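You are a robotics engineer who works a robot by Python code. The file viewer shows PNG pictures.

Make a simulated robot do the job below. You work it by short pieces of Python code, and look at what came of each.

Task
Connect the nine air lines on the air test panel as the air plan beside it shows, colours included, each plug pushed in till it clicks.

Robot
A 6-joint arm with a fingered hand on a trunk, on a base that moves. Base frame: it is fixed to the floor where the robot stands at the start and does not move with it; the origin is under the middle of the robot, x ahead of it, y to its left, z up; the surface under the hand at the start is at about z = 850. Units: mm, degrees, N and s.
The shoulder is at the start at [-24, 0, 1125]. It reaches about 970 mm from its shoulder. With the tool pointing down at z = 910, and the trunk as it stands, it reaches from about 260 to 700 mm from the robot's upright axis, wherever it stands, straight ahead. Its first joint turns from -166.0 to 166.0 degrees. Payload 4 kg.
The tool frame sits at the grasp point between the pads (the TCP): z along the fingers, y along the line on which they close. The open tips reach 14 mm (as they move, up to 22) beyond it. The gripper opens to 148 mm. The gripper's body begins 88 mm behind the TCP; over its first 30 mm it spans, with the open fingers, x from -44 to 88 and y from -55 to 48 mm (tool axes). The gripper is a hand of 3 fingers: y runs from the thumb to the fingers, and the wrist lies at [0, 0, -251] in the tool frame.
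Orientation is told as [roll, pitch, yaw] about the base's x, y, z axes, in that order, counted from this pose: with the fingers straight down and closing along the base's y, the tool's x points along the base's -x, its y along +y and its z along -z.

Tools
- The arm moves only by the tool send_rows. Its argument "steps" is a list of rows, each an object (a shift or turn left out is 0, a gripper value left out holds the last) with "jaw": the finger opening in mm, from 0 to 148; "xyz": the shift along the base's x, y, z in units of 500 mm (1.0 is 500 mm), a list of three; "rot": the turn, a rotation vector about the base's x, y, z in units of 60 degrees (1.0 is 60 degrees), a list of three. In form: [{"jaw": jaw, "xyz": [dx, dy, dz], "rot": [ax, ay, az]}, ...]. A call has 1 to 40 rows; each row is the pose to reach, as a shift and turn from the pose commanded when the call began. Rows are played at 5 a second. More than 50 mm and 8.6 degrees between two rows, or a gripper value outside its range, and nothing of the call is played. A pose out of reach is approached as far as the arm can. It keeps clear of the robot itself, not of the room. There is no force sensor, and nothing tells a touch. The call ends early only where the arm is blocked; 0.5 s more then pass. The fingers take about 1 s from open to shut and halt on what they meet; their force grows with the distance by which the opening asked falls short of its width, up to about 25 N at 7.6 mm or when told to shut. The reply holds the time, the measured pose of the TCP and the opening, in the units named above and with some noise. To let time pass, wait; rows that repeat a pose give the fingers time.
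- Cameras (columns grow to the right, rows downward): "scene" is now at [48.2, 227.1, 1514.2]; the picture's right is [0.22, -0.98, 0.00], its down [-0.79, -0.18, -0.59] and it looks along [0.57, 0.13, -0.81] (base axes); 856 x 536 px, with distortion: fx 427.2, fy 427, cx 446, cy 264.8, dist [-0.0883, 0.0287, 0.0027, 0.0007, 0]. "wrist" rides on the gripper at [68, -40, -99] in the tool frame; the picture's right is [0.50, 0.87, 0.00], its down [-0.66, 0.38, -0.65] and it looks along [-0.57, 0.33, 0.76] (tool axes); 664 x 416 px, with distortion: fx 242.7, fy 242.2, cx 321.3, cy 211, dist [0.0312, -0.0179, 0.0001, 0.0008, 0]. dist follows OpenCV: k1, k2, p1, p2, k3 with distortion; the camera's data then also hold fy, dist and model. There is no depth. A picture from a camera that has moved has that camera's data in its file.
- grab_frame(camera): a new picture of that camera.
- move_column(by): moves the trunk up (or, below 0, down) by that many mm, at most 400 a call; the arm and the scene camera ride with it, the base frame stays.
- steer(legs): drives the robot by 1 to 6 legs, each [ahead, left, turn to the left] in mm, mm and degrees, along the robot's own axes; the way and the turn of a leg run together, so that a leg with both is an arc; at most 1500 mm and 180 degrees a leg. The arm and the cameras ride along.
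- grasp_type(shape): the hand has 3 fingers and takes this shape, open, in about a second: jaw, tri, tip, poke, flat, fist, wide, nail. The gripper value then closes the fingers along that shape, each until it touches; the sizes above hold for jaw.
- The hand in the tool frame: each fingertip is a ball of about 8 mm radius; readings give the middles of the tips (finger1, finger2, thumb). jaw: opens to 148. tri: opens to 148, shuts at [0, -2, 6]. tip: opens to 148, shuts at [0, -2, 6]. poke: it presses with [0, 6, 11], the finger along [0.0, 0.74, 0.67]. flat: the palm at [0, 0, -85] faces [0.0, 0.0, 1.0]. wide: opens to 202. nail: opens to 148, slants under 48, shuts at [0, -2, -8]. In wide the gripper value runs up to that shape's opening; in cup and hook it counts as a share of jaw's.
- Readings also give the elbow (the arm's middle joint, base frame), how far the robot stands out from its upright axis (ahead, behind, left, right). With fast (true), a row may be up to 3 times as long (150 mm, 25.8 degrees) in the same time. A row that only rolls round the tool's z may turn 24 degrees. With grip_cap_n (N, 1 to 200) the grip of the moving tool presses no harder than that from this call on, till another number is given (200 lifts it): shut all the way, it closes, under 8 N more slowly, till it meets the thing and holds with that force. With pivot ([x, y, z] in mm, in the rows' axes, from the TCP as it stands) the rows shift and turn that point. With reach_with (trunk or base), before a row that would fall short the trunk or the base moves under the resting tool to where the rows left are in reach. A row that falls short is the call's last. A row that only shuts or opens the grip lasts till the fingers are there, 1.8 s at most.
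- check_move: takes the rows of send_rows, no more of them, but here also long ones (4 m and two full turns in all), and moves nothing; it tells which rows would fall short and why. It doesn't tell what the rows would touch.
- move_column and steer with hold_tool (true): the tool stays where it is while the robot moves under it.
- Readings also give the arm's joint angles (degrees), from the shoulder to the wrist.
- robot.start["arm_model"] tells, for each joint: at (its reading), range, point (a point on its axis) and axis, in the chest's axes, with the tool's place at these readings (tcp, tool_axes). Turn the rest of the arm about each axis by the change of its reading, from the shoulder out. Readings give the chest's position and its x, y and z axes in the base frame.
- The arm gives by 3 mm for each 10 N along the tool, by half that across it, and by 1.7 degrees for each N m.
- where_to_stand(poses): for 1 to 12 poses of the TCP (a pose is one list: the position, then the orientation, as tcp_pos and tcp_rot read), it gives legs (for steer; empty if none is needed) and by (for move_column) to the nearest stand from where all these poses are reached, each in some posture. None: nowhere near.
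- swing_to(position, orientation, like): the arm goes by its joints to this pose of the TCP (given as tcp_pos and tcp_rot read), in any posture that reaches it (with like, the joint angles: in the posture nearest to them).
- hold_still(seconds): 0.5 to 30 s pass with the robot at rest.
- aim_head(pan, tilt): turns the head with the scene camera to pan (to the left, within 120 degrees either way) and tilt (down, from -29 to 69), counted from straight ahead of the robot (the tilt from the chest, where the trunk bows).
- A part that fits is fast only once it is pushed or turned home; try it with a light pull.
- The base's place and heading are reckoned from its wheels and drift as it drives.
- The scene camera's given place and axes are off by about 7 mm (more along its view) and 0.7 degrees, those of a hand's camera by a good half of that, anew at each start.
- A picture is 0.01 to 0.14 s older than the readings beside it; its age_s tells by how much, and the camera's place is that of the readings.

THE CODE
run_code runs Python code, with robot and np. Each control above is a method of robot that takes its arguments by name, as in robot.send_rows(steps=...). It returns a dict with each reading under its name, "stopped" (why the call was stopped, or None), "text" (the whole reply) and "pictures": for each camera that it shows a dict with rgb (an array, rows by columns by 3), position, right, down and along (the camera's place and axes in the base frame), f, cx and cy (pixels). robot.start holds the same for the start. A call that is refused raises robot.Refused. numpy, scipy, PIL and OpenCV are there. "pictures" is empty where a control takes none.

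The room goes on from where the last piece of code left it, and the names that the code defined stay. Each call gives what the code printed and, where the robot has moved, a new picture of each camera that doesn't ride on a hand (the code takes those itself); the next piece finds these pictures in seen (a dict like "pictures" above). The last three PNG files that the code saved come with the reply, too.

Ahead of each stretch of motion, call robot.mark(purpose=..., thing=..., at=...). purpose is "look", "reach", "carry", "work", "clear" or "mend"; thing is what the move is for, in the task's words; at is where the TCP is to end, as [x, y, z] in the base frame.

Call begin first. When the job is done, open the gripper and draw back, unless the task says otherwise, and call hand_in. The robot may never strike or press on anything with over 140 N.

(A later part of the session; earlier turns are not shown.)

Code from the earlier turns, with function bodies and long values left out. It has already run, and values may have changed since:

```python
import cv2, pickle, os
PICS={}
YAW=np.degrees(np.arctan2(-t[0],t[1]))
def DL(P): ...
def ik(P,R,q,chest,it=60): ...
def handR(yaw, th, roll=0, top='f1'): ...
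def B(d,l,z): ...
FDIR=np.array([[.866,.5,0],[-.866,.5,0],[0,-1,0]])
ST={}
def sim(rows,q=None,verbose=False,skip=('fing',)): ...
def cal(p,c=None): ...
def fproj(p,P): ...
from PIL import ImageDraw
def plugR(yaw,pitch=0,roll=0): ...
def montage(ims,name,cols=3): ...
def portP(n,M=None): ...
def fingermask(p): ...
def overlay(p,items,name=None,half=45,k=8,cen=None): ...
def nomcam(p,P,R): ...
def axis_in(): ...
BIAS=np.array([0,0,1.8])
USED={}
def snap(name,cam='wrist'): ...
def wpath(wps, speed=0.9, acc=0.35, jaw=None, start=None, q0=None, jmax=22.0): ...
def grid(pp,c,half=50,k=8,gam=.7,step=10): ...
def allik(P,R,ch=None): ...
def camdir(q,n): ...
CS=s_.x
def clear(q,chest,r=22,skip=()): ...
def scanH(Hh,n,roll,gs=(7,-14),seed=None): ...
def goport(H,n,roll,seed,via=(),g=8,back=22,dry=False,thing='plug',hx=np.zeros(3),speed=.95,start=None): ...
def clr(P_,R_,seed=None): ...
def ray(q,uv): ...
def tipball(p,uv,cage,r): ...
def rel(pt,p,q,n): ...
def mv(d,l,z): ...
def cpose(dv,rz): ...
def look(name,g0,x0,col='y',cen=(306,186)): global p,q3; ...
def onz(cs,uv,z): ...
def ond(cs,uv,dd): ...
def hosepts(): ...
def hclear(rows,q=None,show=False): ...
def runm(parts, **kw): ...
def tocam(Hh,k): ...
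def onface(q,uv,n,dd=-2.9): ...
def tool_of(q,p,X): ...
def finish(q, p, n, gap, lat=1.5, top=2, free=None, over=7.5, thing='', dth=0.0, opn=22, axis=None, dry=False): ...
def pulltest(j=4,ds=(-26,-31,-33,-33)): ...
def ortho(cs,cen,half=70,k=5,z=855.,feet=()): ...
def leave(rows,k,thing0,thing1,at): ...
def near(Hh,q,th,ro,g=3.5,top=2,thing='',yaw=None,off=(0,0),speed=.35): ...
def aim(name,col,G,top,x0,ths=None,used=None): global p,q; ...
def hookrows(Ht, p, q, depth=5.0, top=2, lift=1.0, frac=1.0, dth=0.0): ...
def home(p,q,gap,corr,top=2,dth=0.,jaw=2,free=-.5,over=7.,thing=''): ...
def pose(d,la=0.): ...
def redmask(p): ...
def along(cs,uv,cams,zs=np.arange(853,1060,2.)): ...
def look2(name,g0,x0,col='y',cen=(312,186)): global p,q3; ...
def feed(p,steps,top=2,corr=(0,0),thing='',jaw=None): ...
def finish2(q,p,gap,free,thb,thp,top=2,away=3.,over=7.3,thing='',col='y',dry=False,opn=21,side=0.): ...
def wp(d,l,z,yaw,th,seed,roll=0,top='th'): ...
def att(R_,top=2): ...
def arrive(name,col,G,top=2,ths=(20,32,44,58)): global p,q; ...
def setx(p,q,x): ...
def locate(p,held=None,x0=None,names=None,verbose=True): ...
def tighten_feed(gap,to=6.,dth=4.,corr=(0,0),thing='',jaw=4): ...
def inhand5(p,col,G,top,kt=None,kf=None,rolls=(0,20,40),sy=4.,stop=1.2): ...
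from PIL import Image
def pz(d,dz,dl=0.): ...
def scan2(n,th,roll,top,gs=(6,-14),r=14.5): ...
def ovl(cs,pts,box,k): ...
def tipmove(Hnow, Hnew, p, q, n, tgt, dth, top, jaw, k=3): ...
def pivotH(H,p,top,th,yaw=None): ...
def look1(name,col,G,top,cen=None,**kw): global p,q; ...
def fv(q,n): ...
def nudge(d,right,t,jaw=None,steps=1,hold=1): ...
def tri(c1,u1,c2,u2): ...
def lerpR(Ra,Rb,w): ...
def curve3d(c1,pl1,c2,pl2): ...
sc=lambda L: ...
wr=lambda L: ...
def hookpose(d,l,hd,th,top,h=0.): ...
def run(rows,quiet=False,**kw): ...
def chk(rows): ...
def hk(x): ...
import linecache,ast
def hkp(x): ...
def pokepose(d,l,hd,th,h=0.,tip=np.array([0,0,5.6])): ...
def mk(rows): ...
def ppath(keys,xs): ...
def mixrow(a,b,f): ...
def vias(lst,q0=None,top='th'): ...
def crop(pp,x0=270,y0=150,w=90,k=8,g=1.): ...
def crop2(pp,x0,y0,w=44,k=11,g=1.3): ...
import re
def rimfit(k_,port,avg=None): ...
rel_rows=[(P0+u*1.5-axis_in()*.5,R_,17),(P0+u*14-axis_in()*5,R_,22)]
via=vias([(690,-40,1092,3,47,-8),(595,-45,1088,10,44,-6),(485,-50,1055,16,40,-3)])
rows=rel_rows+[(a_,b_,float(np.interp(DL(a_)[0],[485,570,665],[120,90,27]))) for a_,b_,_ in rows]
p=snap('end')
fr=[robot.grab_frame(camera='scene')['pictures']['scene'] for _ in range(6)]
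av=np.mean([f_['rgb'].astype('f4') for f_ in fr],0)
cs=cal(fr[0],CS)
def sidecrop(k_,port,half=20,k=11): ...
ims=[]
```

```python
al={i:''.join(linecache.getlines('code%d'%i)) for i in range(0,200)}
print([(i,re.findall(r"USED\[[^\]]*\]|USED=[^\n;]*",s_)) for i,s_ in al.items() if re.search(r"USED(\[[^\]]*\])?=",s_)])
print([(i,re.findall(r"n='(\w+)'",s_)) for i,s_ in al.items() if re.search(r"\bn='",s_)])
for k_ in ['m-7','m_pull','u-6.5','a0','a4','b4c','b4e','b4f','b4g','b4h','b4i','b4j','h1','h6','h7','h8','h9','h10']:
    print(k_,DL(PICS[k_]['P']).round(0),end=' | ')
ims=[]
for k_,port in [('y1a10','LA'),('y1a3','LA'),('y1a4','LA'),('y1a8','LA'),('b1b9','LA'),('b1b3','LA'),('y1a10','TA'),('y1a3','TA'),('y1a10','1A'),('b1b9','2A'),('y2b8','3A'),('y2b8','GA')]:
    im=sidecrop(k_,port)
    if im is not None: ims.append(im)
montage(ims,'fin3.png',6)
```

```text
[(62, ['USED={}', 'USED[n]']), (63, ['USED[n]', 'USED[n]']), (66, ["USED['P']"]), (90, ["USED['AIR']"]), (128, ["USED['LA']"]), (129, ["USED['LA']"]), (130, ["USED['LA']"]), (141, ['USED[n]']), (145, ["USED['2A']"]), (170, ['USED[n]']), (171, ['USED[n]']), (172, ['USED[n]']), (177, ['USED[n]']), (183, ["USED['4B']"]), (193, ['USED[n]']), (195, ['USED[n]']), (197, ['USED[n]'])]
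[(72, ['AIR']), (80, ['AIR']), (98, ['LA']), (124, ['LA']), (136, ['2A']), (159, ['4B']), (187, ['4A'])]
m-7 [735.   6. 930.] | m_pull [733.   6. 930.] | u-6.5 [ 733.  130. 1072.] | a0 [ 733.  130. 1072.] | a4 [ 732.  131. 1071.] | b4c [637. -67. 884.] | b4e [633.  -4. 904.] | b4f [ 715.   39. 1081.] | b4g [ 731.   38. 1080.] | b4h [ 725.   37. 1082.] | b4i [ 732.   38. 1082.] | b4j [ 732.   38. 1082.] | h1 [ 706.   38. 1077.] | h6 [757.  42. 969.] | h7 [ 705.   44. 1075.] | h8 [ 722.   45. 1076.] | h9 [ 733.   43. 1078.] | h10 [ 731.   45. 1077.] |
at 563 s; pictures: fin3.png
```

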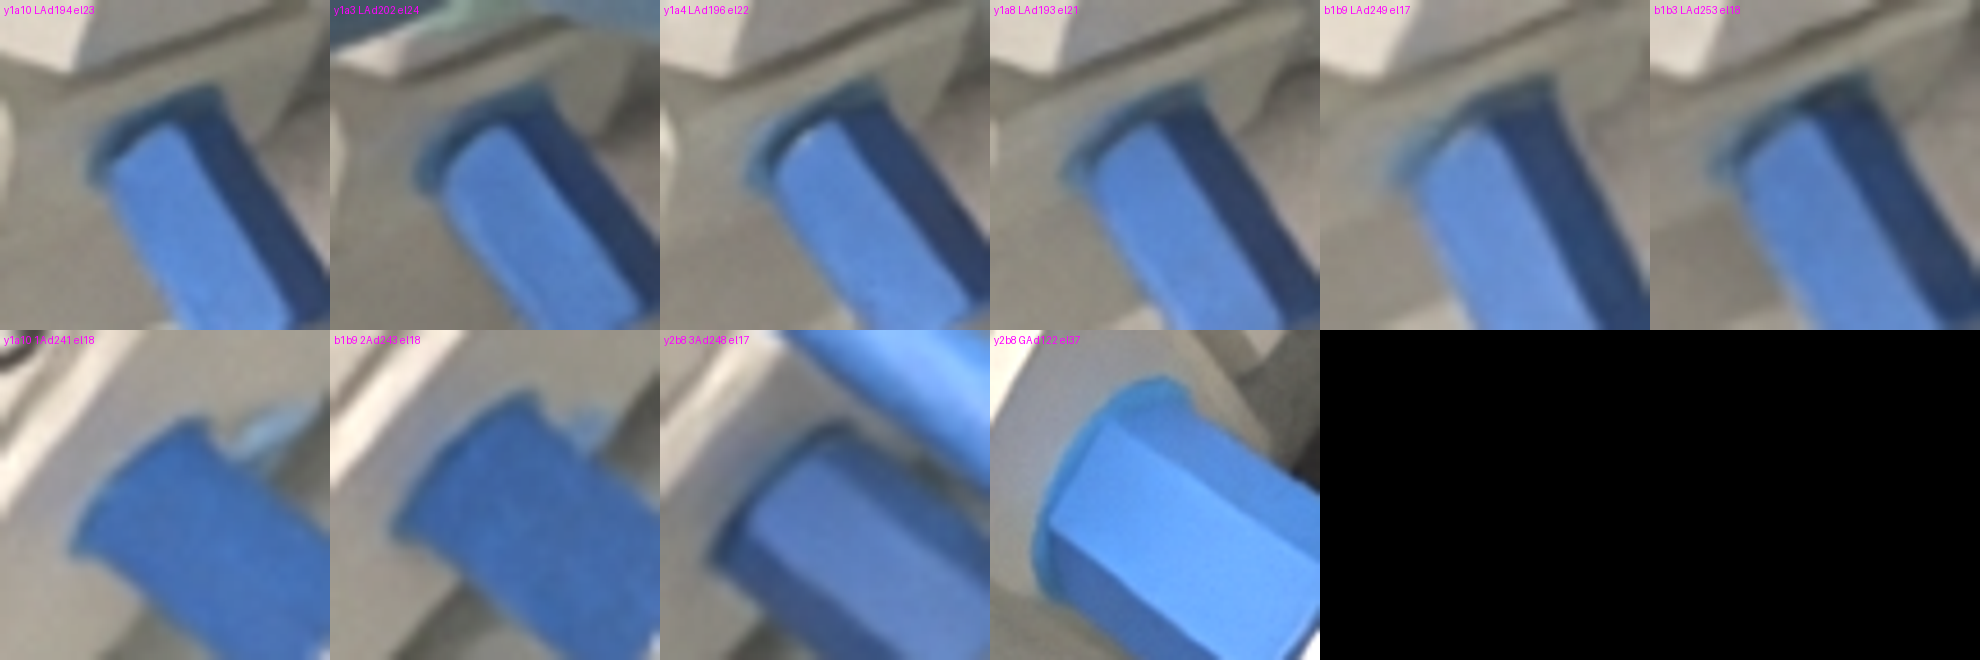

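```python
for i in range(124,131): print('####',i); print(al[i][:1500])
ims=[]
for k_ in ['h8','h9','h10']:
    im=crop(PICS[k_],272,140,110,6,1.25); ImageDraw.Draw(im).text((4,4),k_,fill=(255,0,255)); ims.append(im)
montage(ims,'fin3.png',3)
```

```text
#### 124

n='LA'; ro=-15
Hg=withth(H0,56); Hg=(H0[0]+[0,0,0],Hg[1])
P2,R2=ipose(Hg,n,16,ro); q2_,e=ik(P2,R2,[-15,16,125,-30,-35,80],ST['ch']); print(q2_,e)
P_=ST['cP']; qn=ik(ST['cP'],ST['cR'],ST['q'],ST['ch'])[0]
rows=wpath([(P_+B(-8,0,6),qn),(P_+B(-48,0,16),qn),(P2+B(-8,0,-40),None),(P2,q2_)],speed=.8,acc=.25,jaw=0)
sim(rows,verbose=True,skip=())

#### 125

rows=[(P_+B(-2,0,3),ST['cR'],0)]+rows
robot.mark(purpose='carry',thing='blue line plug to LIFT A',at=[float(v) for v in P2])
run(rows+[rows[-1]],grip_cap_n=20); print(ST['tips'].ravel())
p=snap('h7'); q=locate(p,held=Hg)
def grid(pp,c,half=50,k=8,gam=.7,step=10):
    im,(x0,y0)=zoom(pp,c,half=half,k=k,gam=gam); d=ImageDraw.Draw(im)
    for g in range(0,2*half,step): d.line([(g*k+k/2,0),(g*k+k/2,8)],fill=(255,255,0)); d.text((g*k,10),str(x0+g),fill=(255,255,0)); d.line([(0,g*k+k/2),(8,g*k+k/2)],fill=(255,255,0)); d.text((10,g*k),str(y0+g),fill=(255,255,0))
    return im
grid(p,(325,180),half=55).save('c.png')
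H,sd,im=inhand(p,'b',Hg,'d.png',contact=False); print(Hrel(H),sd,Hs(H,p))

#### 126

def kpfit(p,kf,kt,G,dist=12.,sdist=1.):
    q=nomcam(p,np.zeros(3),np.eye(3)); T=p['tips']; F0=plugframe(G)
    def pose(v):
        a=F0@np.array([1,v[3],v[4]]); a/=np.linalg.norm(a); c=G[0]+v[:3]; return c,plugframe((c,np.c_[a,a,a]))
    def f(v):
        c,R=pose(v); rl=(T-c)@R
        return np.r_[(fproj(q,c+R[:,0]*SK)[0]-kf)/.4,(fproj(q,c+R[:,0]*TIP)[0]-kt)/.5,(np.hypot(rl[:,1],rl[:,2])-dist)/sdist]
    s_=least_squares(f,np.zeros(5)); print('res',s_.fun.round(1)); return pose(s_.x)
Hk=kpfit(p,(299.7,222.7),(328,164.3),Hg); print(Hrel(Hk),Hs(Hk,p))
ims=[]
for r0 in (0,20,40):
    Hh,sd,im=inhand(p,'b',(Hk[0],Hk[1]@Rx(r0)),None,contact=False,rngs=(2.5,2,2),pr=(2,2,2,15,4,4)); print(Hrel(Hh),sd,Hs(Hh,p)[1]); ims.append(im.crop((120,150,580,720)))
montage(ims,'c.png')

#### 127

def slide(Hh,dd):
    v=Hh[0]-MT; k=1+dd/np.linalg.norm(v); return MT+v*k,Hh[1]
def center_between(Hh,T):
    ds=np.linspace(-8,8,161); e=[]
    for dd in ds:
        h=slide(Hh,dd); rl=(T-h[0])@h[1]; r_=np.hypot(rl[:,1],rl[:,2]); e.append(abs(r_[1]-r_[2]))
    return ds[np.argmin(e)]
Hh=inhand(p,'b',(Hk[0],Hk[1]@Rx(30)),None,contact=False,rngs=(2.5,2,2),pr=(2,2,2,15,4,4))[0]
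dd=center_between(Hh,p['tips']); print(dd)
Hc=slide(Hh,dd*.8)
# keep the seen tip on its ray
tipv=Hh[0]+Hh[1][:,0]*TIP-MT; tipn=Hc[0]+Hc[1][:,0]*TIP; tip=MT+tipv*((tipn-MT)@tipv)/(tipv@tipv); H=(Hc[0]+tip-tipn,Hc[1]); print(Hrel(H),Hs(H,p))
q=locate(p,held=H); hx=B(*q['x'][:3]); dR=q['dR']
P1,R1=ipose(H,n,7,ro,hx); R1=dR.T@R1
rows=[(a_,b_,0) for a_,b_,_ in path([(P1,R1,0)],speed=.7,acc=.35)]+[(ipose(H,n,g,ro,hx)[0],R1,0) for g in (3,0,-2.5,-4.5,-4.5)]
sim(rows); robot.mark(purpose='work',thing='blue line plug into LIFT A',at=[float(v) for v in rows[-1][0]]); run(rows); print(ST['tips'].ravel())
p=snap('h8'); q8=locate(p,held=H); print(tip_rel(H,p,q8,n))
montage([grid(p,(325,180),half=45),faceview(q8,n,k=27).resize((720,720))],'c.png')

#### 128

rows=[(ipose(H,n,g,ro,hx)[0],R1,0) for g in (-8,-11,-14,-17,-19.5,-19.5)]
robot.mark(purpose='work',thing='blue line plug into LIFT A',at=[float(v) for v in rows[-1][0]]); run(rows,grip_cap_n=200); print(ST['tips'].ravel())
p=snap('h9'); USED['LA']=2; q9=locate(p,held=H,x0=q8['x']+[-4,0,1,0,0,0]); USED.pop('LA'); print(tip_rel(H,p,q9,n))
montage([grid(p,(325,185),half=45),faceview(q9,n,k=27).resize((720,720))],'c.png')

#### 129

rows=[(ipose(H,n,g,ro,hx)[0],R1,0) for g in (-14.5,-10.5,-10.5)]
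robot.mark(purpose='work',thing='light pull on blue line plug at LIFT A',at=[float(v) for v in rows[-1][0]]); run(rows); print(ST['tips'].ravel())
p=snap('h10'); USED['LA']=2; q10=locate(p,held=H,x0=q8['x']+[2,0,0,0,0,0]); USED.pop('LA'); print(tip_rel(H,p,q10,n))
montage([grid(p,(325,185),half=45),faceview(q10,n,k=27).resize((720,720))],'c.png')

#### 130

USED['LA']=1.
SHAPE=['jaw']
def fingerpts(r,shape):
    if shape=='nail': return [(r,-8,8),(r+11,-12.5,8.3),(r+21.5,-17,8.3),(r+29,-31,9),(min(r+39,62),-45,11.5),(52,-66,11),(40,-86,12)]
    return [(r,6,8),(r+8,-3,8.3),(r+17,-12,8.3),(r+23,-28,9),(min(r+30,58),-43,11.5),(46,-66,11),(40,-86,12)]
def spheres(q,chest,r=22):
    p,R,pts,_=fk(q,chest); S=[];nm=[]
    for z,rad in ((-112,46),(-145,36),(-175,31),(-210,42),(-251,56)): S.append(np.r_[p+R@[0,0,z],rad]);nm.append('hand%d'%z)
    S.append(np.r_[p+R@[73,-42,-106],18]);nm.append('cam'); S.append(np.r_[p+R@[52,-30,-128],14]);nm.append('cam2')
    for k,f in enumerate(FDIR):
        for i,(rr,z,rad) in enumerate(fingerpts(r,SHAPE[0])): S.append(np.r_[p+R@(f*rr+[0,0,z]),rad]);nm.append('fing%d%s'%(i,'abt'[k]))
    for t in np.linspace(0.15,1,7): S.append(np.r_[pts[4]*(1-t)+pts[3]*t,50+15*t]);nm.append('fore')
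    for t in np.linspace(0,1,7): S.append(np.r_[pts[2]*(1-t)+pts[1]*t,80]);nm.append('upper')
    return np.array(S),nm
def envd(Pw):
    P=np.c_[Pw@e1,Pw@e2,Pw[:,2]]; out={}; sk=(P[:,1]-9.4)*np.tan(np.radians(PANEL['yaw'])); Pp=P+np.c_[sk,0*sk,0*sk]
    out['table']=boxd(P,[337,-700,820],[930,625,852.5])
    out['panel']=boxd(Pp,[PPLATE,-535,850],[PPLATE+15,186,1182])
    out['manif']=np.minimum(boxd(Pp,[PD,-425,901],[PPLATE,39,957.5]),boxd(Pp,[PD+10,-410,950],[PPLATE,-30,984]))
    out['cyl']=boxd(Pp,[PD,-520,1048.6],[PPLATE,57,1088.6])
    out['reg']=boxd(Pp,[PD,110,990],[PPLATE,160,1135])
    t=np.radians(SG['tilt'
at 563 s; pictures: fin3.png
```

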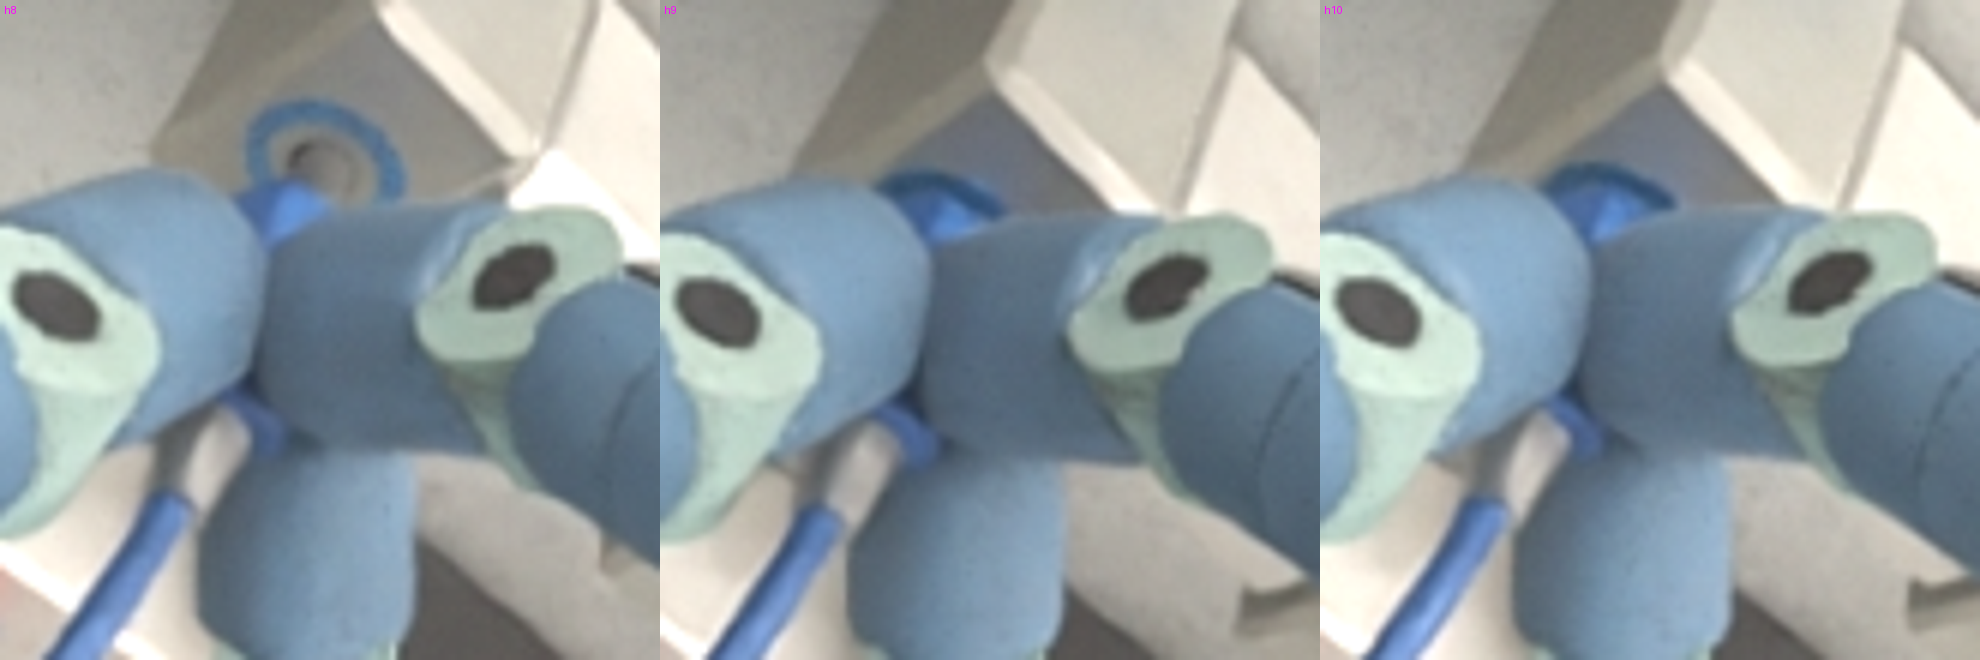

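```python
ks=list(PICS)
after={'P':'m_pull','AIR':'a4','LA':'h10','2A':'k10','4B':'w209','4A':'b3b11','3B':'y3a10','SB':'y3b10','3A':'b2b9','SA':'b2a7','GB':'y4a8','GA':'b3a19','2B':'y1b8','1B':'y2a12','1A':'b1a8','TB':'y2b8','TA':'b1b9','LB':'y1a10'}
FM={}
def best_views(port,nb=3):
    out=[]
    for k_ in ks[ks.index(after[port]):]:
        pp=PICS[k_]
        if pp['rgb'].shape[1]!=664 or (port in('P','AIR') and k_ in('t','tmp','k1','k3','k4','k5','k6','k2')): continue
        qq=nomcam(pp,pp['P'],pp['R']); w=qq['position']-portP(port); dist=np.linalg.norm(w); el=np.degrees(np.arcsin(-w@axis_in()/dist))
        if dist>300 or not 8<el<45 or (-w@qq['along'])/dist<.6: continue
        u_=camdir(qq,port); uv=fproj(qq,np.array([portP(port)+u_*9,portP(port)+u_*7-axis_in()*4]))
        if not (12<uv[0,0]<652 and 12<uv[0,1]<404): continue
        if k_ not in FM: FM[k_]=cv2.dilate(fingermask(qq).astype('u1'),np.ones((3,3)))
        if FM[k_][int(uv[0,1]),int(uv[0,0])] or FM[k_][int(uv[1,1]),int(uv[1,0])]: continue
        out.append((dist*(-w@qq['along'])/dist*((-w@qq['along'])/dist)**.5,k_,dist,el))
    out.sort(); sel=[]
    for o in out:
        if all(np.linalg.norm(PICS[o[1]]['P']-PICS[s_[1]]['P'])>25 for s_ in sel): sel.append(o)
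    return sel[:nb]
def sideview(pp,port,k=9,W=26,Hh_=26,label=''):
    qq=nomcam(pp,pp['P'],pp['R']); w=qq['position']-portP(port); dist=np.linalg.norm(w); w=w/dist; a=axis_in(); up=a-w*(a@w); up/=np.linalg.norm(up); rt=np.cross(up,w)
    X,Y=np.meshgrid(np.arange(-W/2,W/2,1/k),np.arange(Hh_*.45,-Hh_*.55,-1/k)); uv=fproj(qq,portP(port)+X.reshape(-1,1)*rt+Y.reshape(-1,1)*up)
    I=cv2.remap(pp['rgb'].astype('f4'),uv[:,0].reshape(X.shape).astype('f4'),uv[:,1].reshape(X.shape).astype('f4'),cv2.INTER_CUBIC)
    im=Image.fromarray(np.clip(I*150/np.percentile(I.mean(2),80),0,255).astype('u1')); ImageDraw.Draw(im).text((3,3),'%s %s d%.0f el%.0f'%(port,label,dist,np.degrees(np.arcsin(-w@a))),fill=(255,0,255)); return im
ims=[]
for port in after:
    bv=best_views(port,2)
    for o in bv: ims.append(sideview(PICS[o[1]],port,k=12,label=o[1]))
    for _ in range(2-len(bv)): ims.append(Image.new('RGB',ims[0].size))
montage(ims,'fin3.png',6)
```

```text
at 563 s; pictures: fin3.png
```

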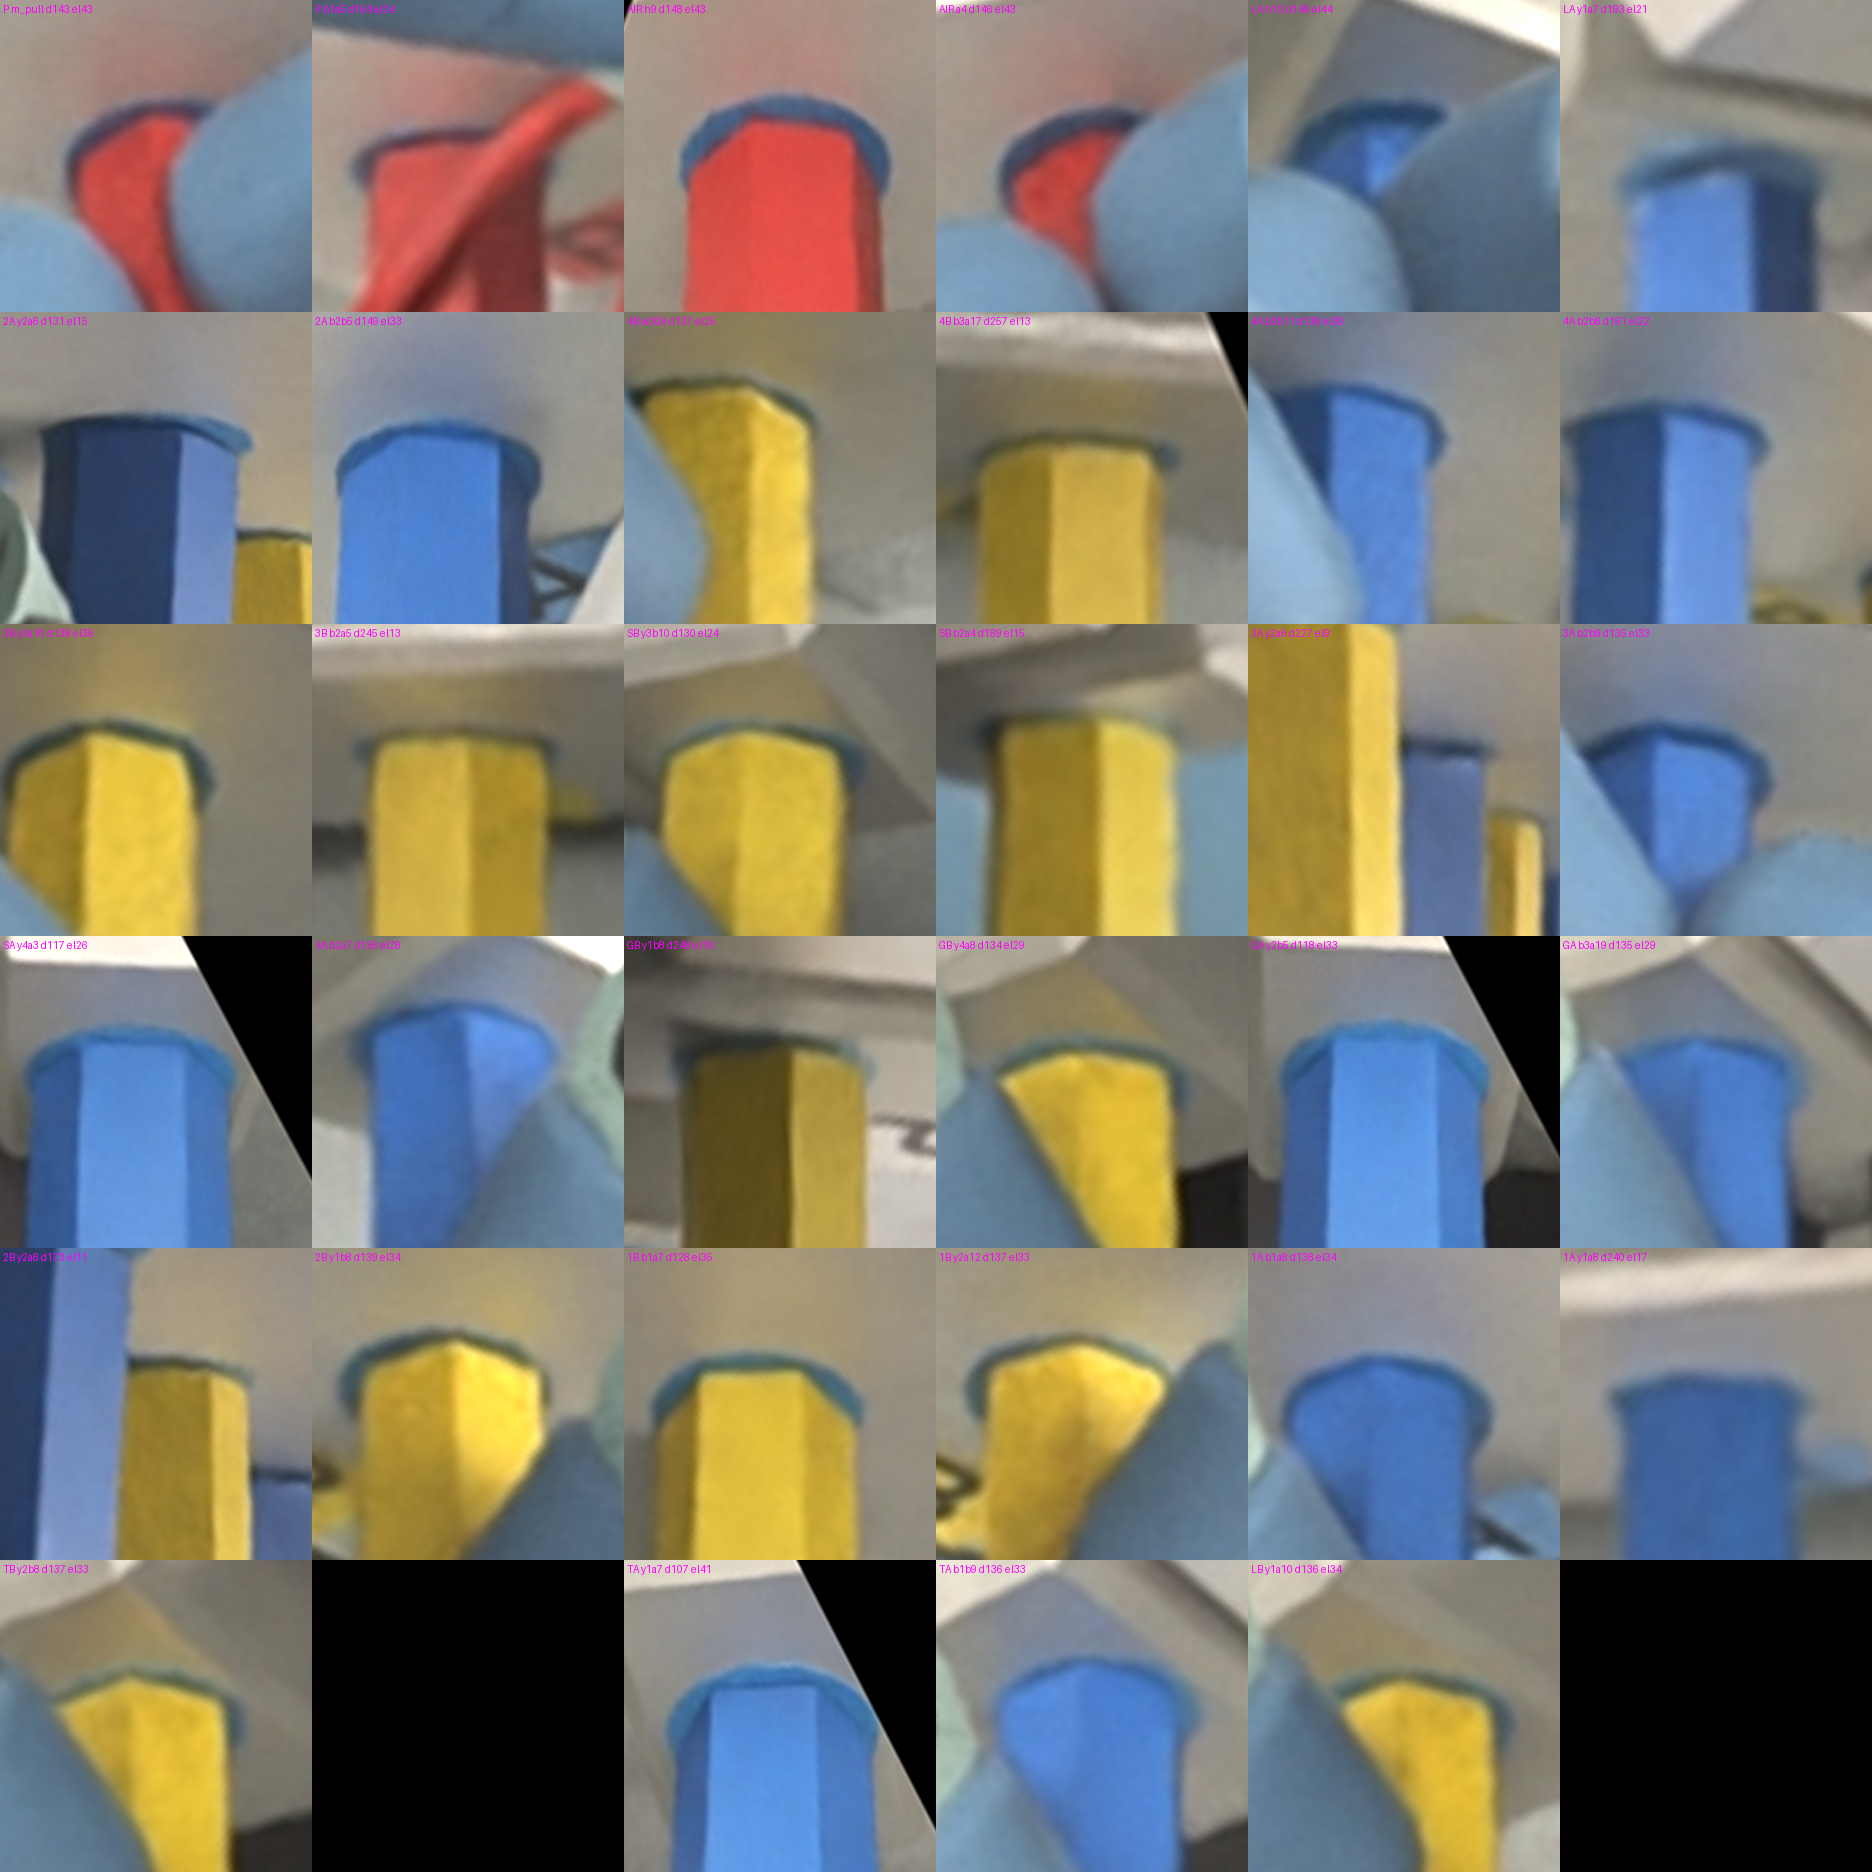

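```python
fT=FDIR[2]; ptT=-5.7*fT+[0,0,-8.4]; lpT=lambda th:14.3-16.5*np.sin(np.radians(th))
def uof(R_):
    u_=R_@fT; u_=u_-axis_in()*(u_@axis_in()); return u_/np.linalg.norm(u_)
Ds=[]
for k_,port,th in [('y2b7','TB',50),('b1b8','TA',50),('y1a9','LB',51)]:
    pp=PICS[k_]; D_=pp['cP']+pp['cR']@ptT-portP(port)-axis_in()*(-21.8)-uof(pp['cR'])*lpT(th); Ds.append(D_); print(port,DL(D_),att(pp['cR'],2))
DLT=np.mean(Ds,0); AY=np.degrees(np.arctan2(axis_in()[1],axis_in()[0])); print(DL(DLT),AY-YAW)
def ppose(port,d,la,th,ro,dl=None):
    R_=handR(AY,th,ro,'th'); return portP(port)+axis_in()*d+uof(R_)*la+(DLT if dl is None else dl)-R_@ptT,R_
for port,ros in (('LA',(-20,-15,0,6,12)),('AIR',(-8,0,6))):
    for ro in ros:
        P_,R_=ppose(port,-28.8,lpT(51),51,ro)
        print(port,ro,[(q_.round(0).tolist(),[c for c in clear(q_,ST['ch'],r=14.5) if c[0]<25]) for q_ in allik(P_,R_)])
```

```text
TB [ 1.98  0.44 -3.88] lean 50 head -1 roll -2
TA [ 1.6  0.4 -3.8] lean 50 head -1 roll 2
LB [ 1.09  0.85 -3.9 ] lean 51 head -2 roll 10
[ 1.56  0.56 -3.86] -0.6000000000000014
LA -20 [([-13.0, 16.0, 117.0, -51.0, -18.0, -118.0], [(-4, 'plugs', 'fing0a'), (3, 'cyl', 'fing1t')]), ([-13.0, 16.0, 117.0, 129.0, 18.0, 62.0], [(-4, 'plugs', 'fing0a'), (3, 'cyl', 'fing1t')])]
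LA -15 [([-15.0, 15.0, 117.0, -42.0, -14.0, -130.0], [(-4, 'plugs', 'fing0a'), (3, 'cyl', 'fing1t')]), ([-15.0, 15.0, 117.0, 138.0, 14.0, 50.0], [(-4, 'plugs', 'fing0a'), (3, 'cyl', 'fing1t')])]
LA 0 [([-20.0, 15.0, 116.0, 26.0, -11.0, 155.0], [(-3, 'plugs', 'fing0a'), (3, 'cyl', 'fing1t')]), ([-20.0, 15.0, 116.0, -154.0, 11.0, -25.0], [(-3, 'plugs', 'fing0a'), (3, 'cyl', 'fing1t')])]
LA 6 [([-22.0, 15.0, 116.0, 47.0, -14.0, 131.0], [(-3, 'plugs', 'fing0a'), (3, 'cyl', 'fing1t')])]
LA 12 [([-25.0, 16.0, 116.0, 58.0, -19.0, 116.0], [(-4, 'plugs', 'fing0a'), (3, 'cyl', 'fing1t')])]
AIR -8 [([-29.0, 17.0, 115.0, 38.0, -12.0, 154.0], [(-3, 'plugs', 'fing0a'), (-1, 'reg', 'fing2t')]), ([-29.0, 17.0, 115.0, -142.0, 12.0, -26.0], [(-3, 'plugs', 'fing0a'), (-1, 'reg', 'fing2t')])]
AIR 0 [([-32.0, 17.0, 114.0, 62.0, -17.0, 126.0], [(-3, 'plugs', 'fing0a'), (-1, 'reg', 'fing2t')]), ([-32.0, 17.0, 114.0, -118.0, 17.0, -54.0], [(-3, 'plugs', 'fing0a'), (-1, 'reg', 'fing2t')])]
AIR 6 [([-34.0, 18.0, 113.0, 71.0, -21.0, 114.0], [(-3, 'plugs', 'fing0a'), (-1, 'reg', 'fing2t')]), ([-34.0, 18.0, 113.0, -109.0, 21.0, -66.0], [(-3, 'plugs', 'fing0a'), (-1, 'reg', 'fing2t')])]
at 563 s; pictures: none, as the robot has not moved
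```

```python
n='LA'; ro=8
PA0,RA0=ppose(n,-47,21,49,ro); qA0=ik(PA0,RA0,[-22,12,119,55,-16,122],ST['ch'])[0]; print(DL(PA0),qA0)
pre=[ppose(n,-37,12,49,ro)+(22,),ppose(n,-34,5,49,ro)+(22,)]
rows=wpath([(B(575,-5,1080),[68,13,92]),(B(660,35,1090),[58,-9,116]),(PA0,qA0)],speed=.9); rows[-1]=(PA0,RA0,22)
rows=[(a_,b_,max(22,118-28*(i+1))) for i,(a_,b_,_) in enumerate(rows)]+pre
sim(rows,verbose=True); hclear(rows); chk(rows)
```

```text
[ 720.43   48.1  1084.34] [-24.13  11.55 117.11  70.67 -13.83 106.48]
0 [ 498.63  -43.03 1059.7 ] [ 11.13  -9.85 144.08  75.41  29.98  71.61] 0.0 4 (145, 'sign', 'cam')
1 [ 526.11  -29.13 1068.45] [  4.32  -9.09 140.85  72.9   24.15  78.83] 0.0 7 (147, 'sign', 'cam')
2 [ 562.06  -11.3  1077.6 ] [ -3.74  -7.12 136.83  69.42  16.05  88.39] 0.0 10 (159, 'sign', 'cam')
3 [ 598.38    7.02 1083.88] [-11.42  -4.16 133.16  65.     6.55  99.67] 0.0 11 (175, 'plugs', 'cam')
4 [ 634.83   25.5  1088.79] [-18.38  -0.3  129.94  59.81  -4.15 112.17] 0.0 13 (159, 'plugs', 'cam')
5 [ 673.68   38.82 1089.67] [-22.06   4.82 125.24  58.97 -10.58 115.44] 0.0 6 (134, 'plugs', 'hand-92')
6 [ 704.78   45.75 1086.76] [-23.71   9.27 120.12  65.66 -13.28 110.89] 0.0 7 (108, 'reg', 'hand-92')
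7 [ 720.43   48.1  1084.34] [-24.13  11.55 117.11  70.66 -13.83 106.49] 0.0 5 (92, 'reg', 'hand-92')
8 [ 730.42   46.75 1075.43] [-23.72  13.61 115.68  67.57 -13.75 109.4 ] 0.0 3 (81, 'reg', 'hand-92')
9 [ 733.41   45.74 1068.49] [-23.48  14.64 115.46  64.11 -13.92 112.82] 0.0 3 (77, 'reg', 'hand-92')
rows 10 end q [-23.48  14.64 115.46  64.11 -13.92 112.82] max dq 13 max err 0.0 clear (77, 'reg', 'hand-92', 9)
hoses {'LA': (5, 'fing0a', 9), 'AIR': (26, 'fing4b', 9), '2A': (178, 'fing2b', 9), 'GA': (205, 'fing2a', 0), '2B': (220, 'fing0a', 0), '1B': (165, 'fing2a', 9), 'TB': (165, 'fing4a', 9), 'TA': (90, 'fing4a', 9), 'LB': (33, 'fing4a', 9)}
every row is in reach
fingertips at the last pose, as now bent (base frame): [[687.0, 191.0, 1049.0], [654.0, 301.0, 1033.0], [731.0, 274.0, 1117.0]]
at 563 s; pictures: scene
```

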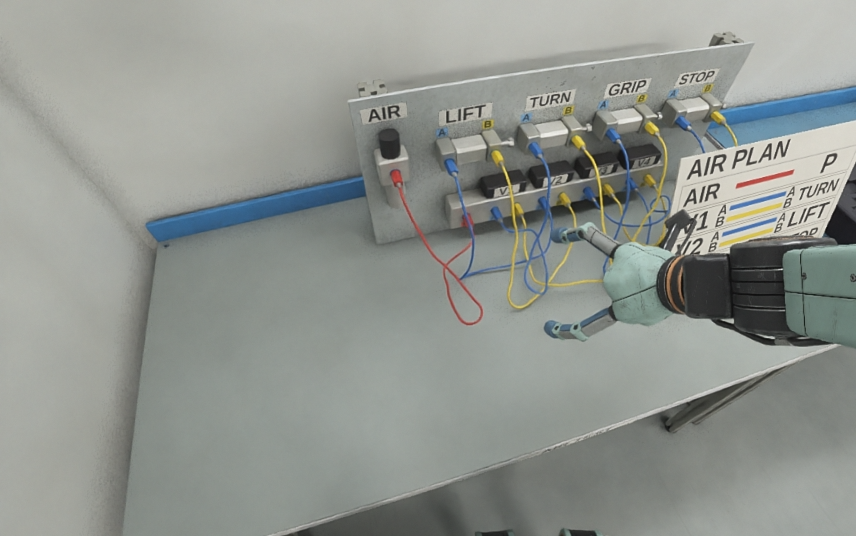

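```python
rows=[(a_,b_,22) for a_,b_,_ in rows]
robot.mark(purpose='reach',thing='blue plug in LIFT A',at=[float(v) for v in rows[-1][0]])
run(rows+[rows[-1]]); print(ST['tips'].ravel())
def snapavg(name,k=5):
    pp=snap(name); pp['rgb']=np.mean([pp['rgb'].astype('f4')]+[robot.grab_frame(camera='wrist')['pictures']['wrist']['rgb'].astype('f4') for _ in range(k-1)],0).round().astype('u1'); return pp
p=snapavg('la0')
def seatview(pp,port,g,roll=0,off=None):
    qq=nomcam(pp,pp['cP']+BIAS+(B(-1.4,-.7,1.9) if off is None else off),pp['cR']); R=plugR(AY,0,roll); c=portP(port)-axis_in()*(g+12.5)
    return overlay(qq,[(c,R,np.zeros((0,5)),np.zeros((0,2))),(portP(port),None)],None,half=50,k=7)
montage([seatview(p,n,2.),grid(p,(312,186),half=50,k=7),sideview(p,n,k=12,label='la0').resize((700,700))],'a.png',3)
```

```text
t 565.9 tcp [ 731.18   46.44 1070.8 ] err [-2.22  0.7   2.31] rot err 0.24 open 20.6 q [-23.6  14.2 115.8  64.9 -13.9 112. ]
[ 11.8   6.5  -9.9 -12.8   6.7 -10.9   0.1 -17.6 -10.2]
at 566 s; pictures: scene
```

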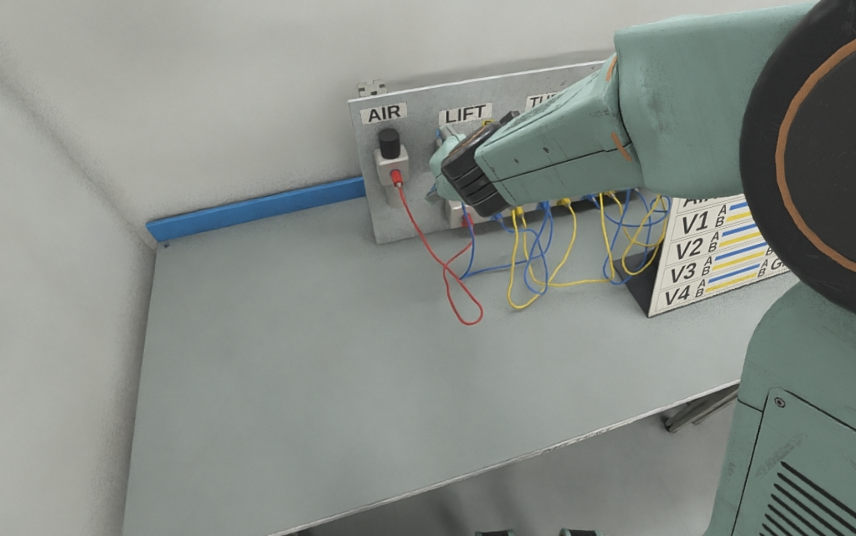

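View a.png

```text
The path a.png is not an absolute path, it should start with `/`. Maybe you meant /a.png?
```

```python
p=snapavg('la0'); print(robot.grab_frame(camera='wrist')['text'][:200])
montage([seatview(p,n,2.),grid(p,(312,186),half=50,k=7),sideview(p,n,k=12,label='la0').resize((700,700))],'la0.png',3)
```

```text
taken
at 566 s; pictures: none, as the robot has not moved
```

```python
def show3(pp,port,g,lab): montage([im_.resize((600,600)) for im_ in (seatview(pp,port,g),grid(pp,(312,186),half=50,k=6),sideview(pp,port,k=12,label=lab))],'a.png',3)
show3(p,n,2.,'la0')
```

```text
at 566 s; pictures: a.png
```

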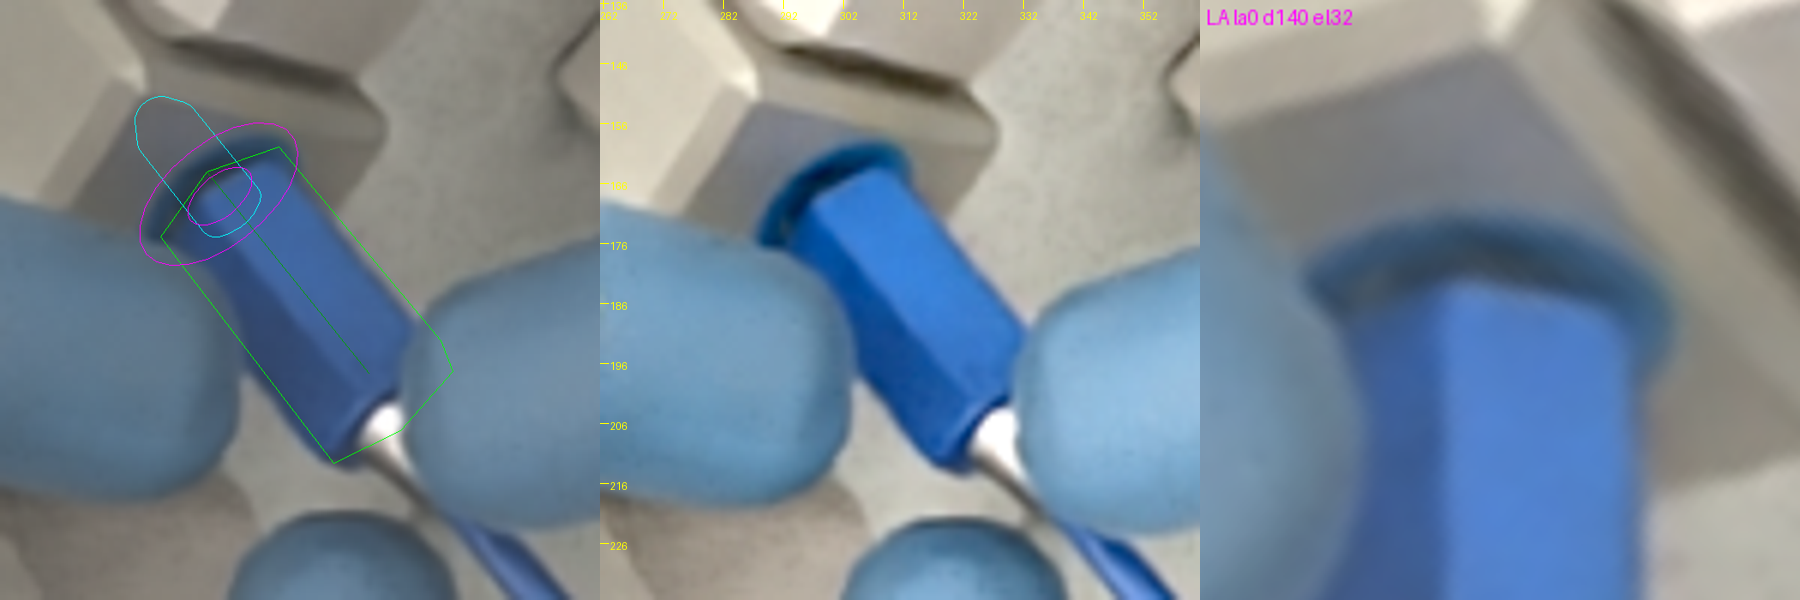

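```python
def pushrows(port,ro,gap,thb=49,thp=51,over=7.):
    db=-25-gap-4.8
    a=[ppose(port,db-.5,.5,thb,ro)+(20,),ppose(port,db,.5,thb,ro)+(8,)]
    D=np.linspace(db+1.5,-28.8+over,5)
    b=[ppose(port,d,lpT(t),t,ro)+(8,) for d,t in zip(D,np.interp(D,[db,-28],[thb,thp]))]; b.append(b[-1])
    ST['fin']=dict(pose=lambda d:ppose(port,d,lpT(thp),thp,ro),thing=None); ST['u']=uof(b[-1][1]); return a+b
rows=pushrows('LA',ro,2.7); ST['fin']['thing']='blue plug into LIFT A'; sim(rows); chk(rows)
robot.mark(purpose='mend',thing='blue plug in LIFT A, pushed home till it clicks',at=[float(v) for v in rows[-1][0]])
run(rows,grip_cap_n=200); print(ST['tips'].ravel())
p=snapavg('la1'); show3(p,n,.5,'la1')
```

```text
rows 8 end q [-23.12  16.39 114.65  53.18 -15.12 123.4 ] max dq 5 max err 0.0 clear (69, 'plugs', 'hand-92', 6)
every row is in reach
fingertips at the last pose, as now bent (base frame): [[690.0, 243.0, 1070.0], [682.0, 266.0, 1067.0], [701.0, 261.0, 1088.0]]
t 568.4 tcp [ 735.82   45.88 1067.9 ] err [-9.82  0.71  2.55] rot err 0.5 open 12.2 q [-23.2  15.3 115.9  53.6 -14.8 122.8]
[  9.4   6.6 -10.5 -11.3   7.3 -10.6   0.5  -8.2 -11.3]
at 568 s; pictures: scene, a.png
```

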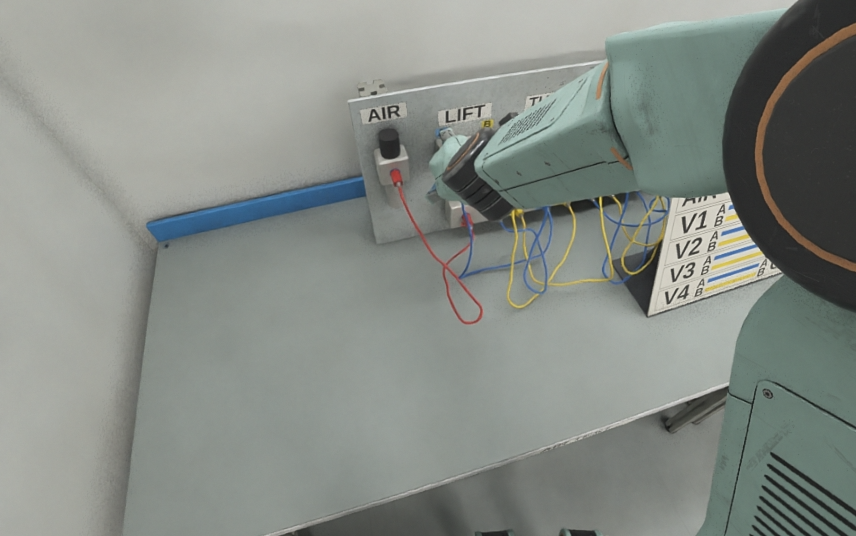

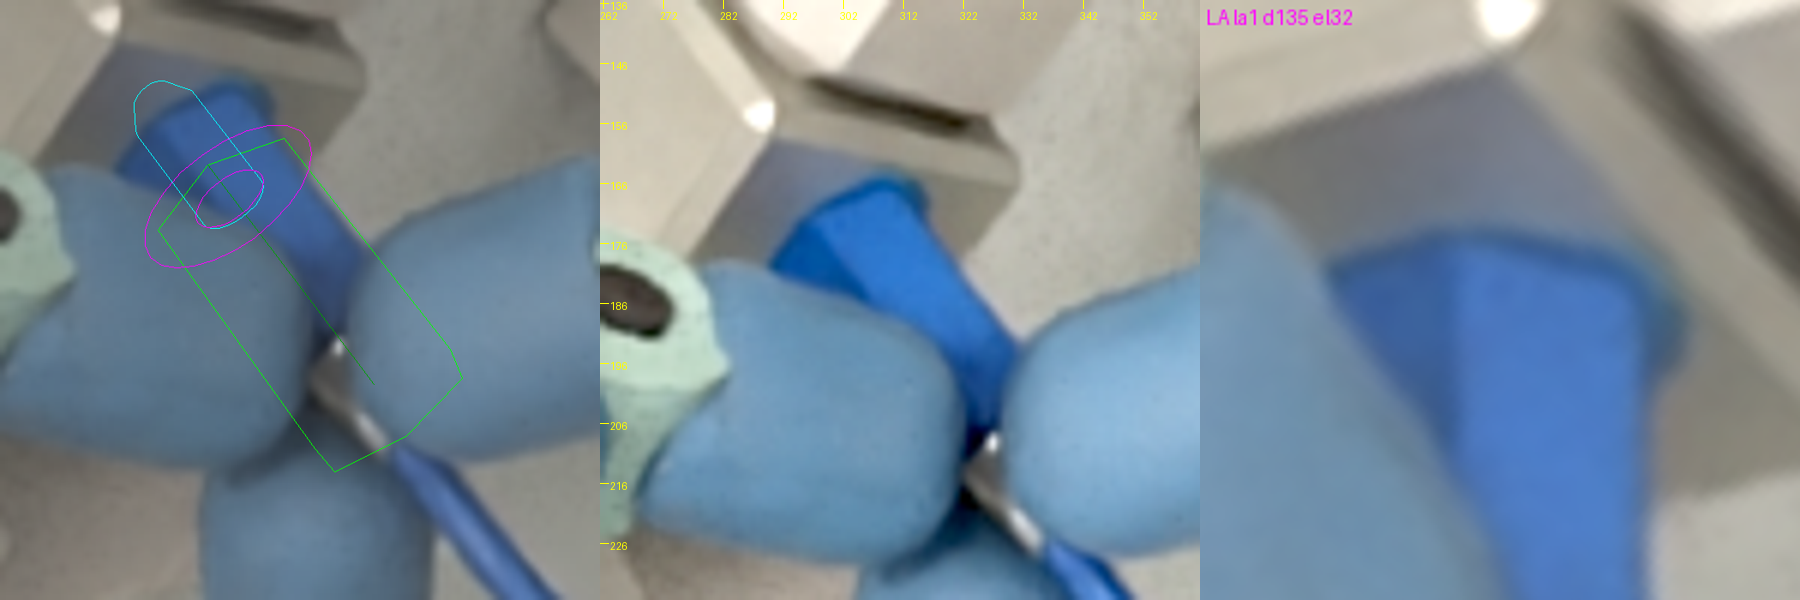

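```python
pulltest(4,(-27,-31,-33.5,-33.5))
p=snapavg('la2'); show3(p,n,.5,'la2')
n2='AIR'; ro2=3
PB0,RB0=ppose(n2,-47,21,51,ro2); qB0=ik(PB0,RB0,[-33,14,116,70,-19,116],ST['ch'])[0]; print(DL(PB0),qB0)
P0,R_=ST['cP'],ST['cR']; u=ST['u']
rel_rows=[(P0+u*1.5-axis_in()*.5,R_,17),(P0+u*14-axis_in()*5,R_,22)]
pre=[ppose(n2,-37,12,51,ro2)+(22,),ppose(n2,-34,5,51,ro2)+(22,)]
rows=wpath([(B(714,88,1094),None),(PB0,qB0)],speed=.85,jaw=22,start=rel_rows[-1]); rows[-1]=(PB0,RB0,22)
rows=rel_rows+rows+pre
sim(rows,verbose=True,skip=('fing0',)); hclear(rows[2:-2]); chk(rows)
```

```text
t 569.7 tcp [ 731.76   45.23 1066.8 ] err [-2.18 -0.07  1.45] rot err 0.49 open 8.7 q [-23.3  14.7 117.2  51.3 -15.4 125.2]
[ 10.    4.2 -10.2  -9.3   3.8  -9.8  -0.1  -5.6 -13.3]
[ 721.39  136.4  1084.86] [-34.28  13.85 115.63  72.33 -19.25 114.37]
0 [ 733.44   45.51 1066.84] [-23.38  14.88 117.05  51.24 -15.82 125.6 ] 0.0 0 (8, 'cyl', 'fing1t')
1 [ 728.96   47.3  1079.22] [-23.78  13.1  117.3   56.57 -15.17 120.35] 0.0 5 (12, 'plugs', 'fing1a')
2 [ 721.6    59.71 1086.61] [-25.41  11.66 118.37  58.93 -15.79 119.48] 0.0 2 (14, 'plugs', 'fing1a')
3 [ 714.     89.74 1093.99] [-29.17  10.63 118.87  64.44 -17.22 117.4 ] 0.0 6 (24, 'plugs', 'fing1b')
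4 [ 717.03  121.66 1089.96] [-32.78  12.32 117.1   69.91 -18.63 115.3 ] 0.0 5 (18, 'plugs', 'fing1b')
5 [ 721.39  136.4  1084.86] [-34.28  13.85 115.63  72.34 -19.25 114.36] 0.0 2 (15, 'reg', 'fing2t')
6 [ 731.39  135.83 1075.87] [-33.73  15.84 114.21  70.02 -19.03 116.44] 0.0 2 (5, 'reg', 'fing2t')
7 [ 734.38  135.43 1068.88] [-33.5   16.87 113.99  67.55 -19.15 118.9 ] 0.0 2 (2, 'reg', 'fing2t')
rows 8 end q [-33.5   16.87 113.99  67.55 -19.15 118.9 ] max dq 6 max err 0.0 clear (2, 'reg', 'fing2t', 7)
hoses {'LA': (12, 'fing0a', 0), 'AIR': (14, 'fing0a', 3), '2A': (193, 'fing2b', 0), 'GA': (254, 'fing4a', 0), '2B': (257, 'fing4a', 0), '1B': (188, 'fing2a', 0), 'TB': (183, 'fing4a', 0), 'TA': (110, 'fing4a', 0), 'LB': (56, 'fing2a', 0)}
every row is in reach
fingertips at the last pose, as now bent (base frame): [[655.0, 328.0, 1075.0], [649.0, 348.0, 1074.0], [655.0, 339.0, 1084.0]]
at 570 s; pictures: scene, a.png
```

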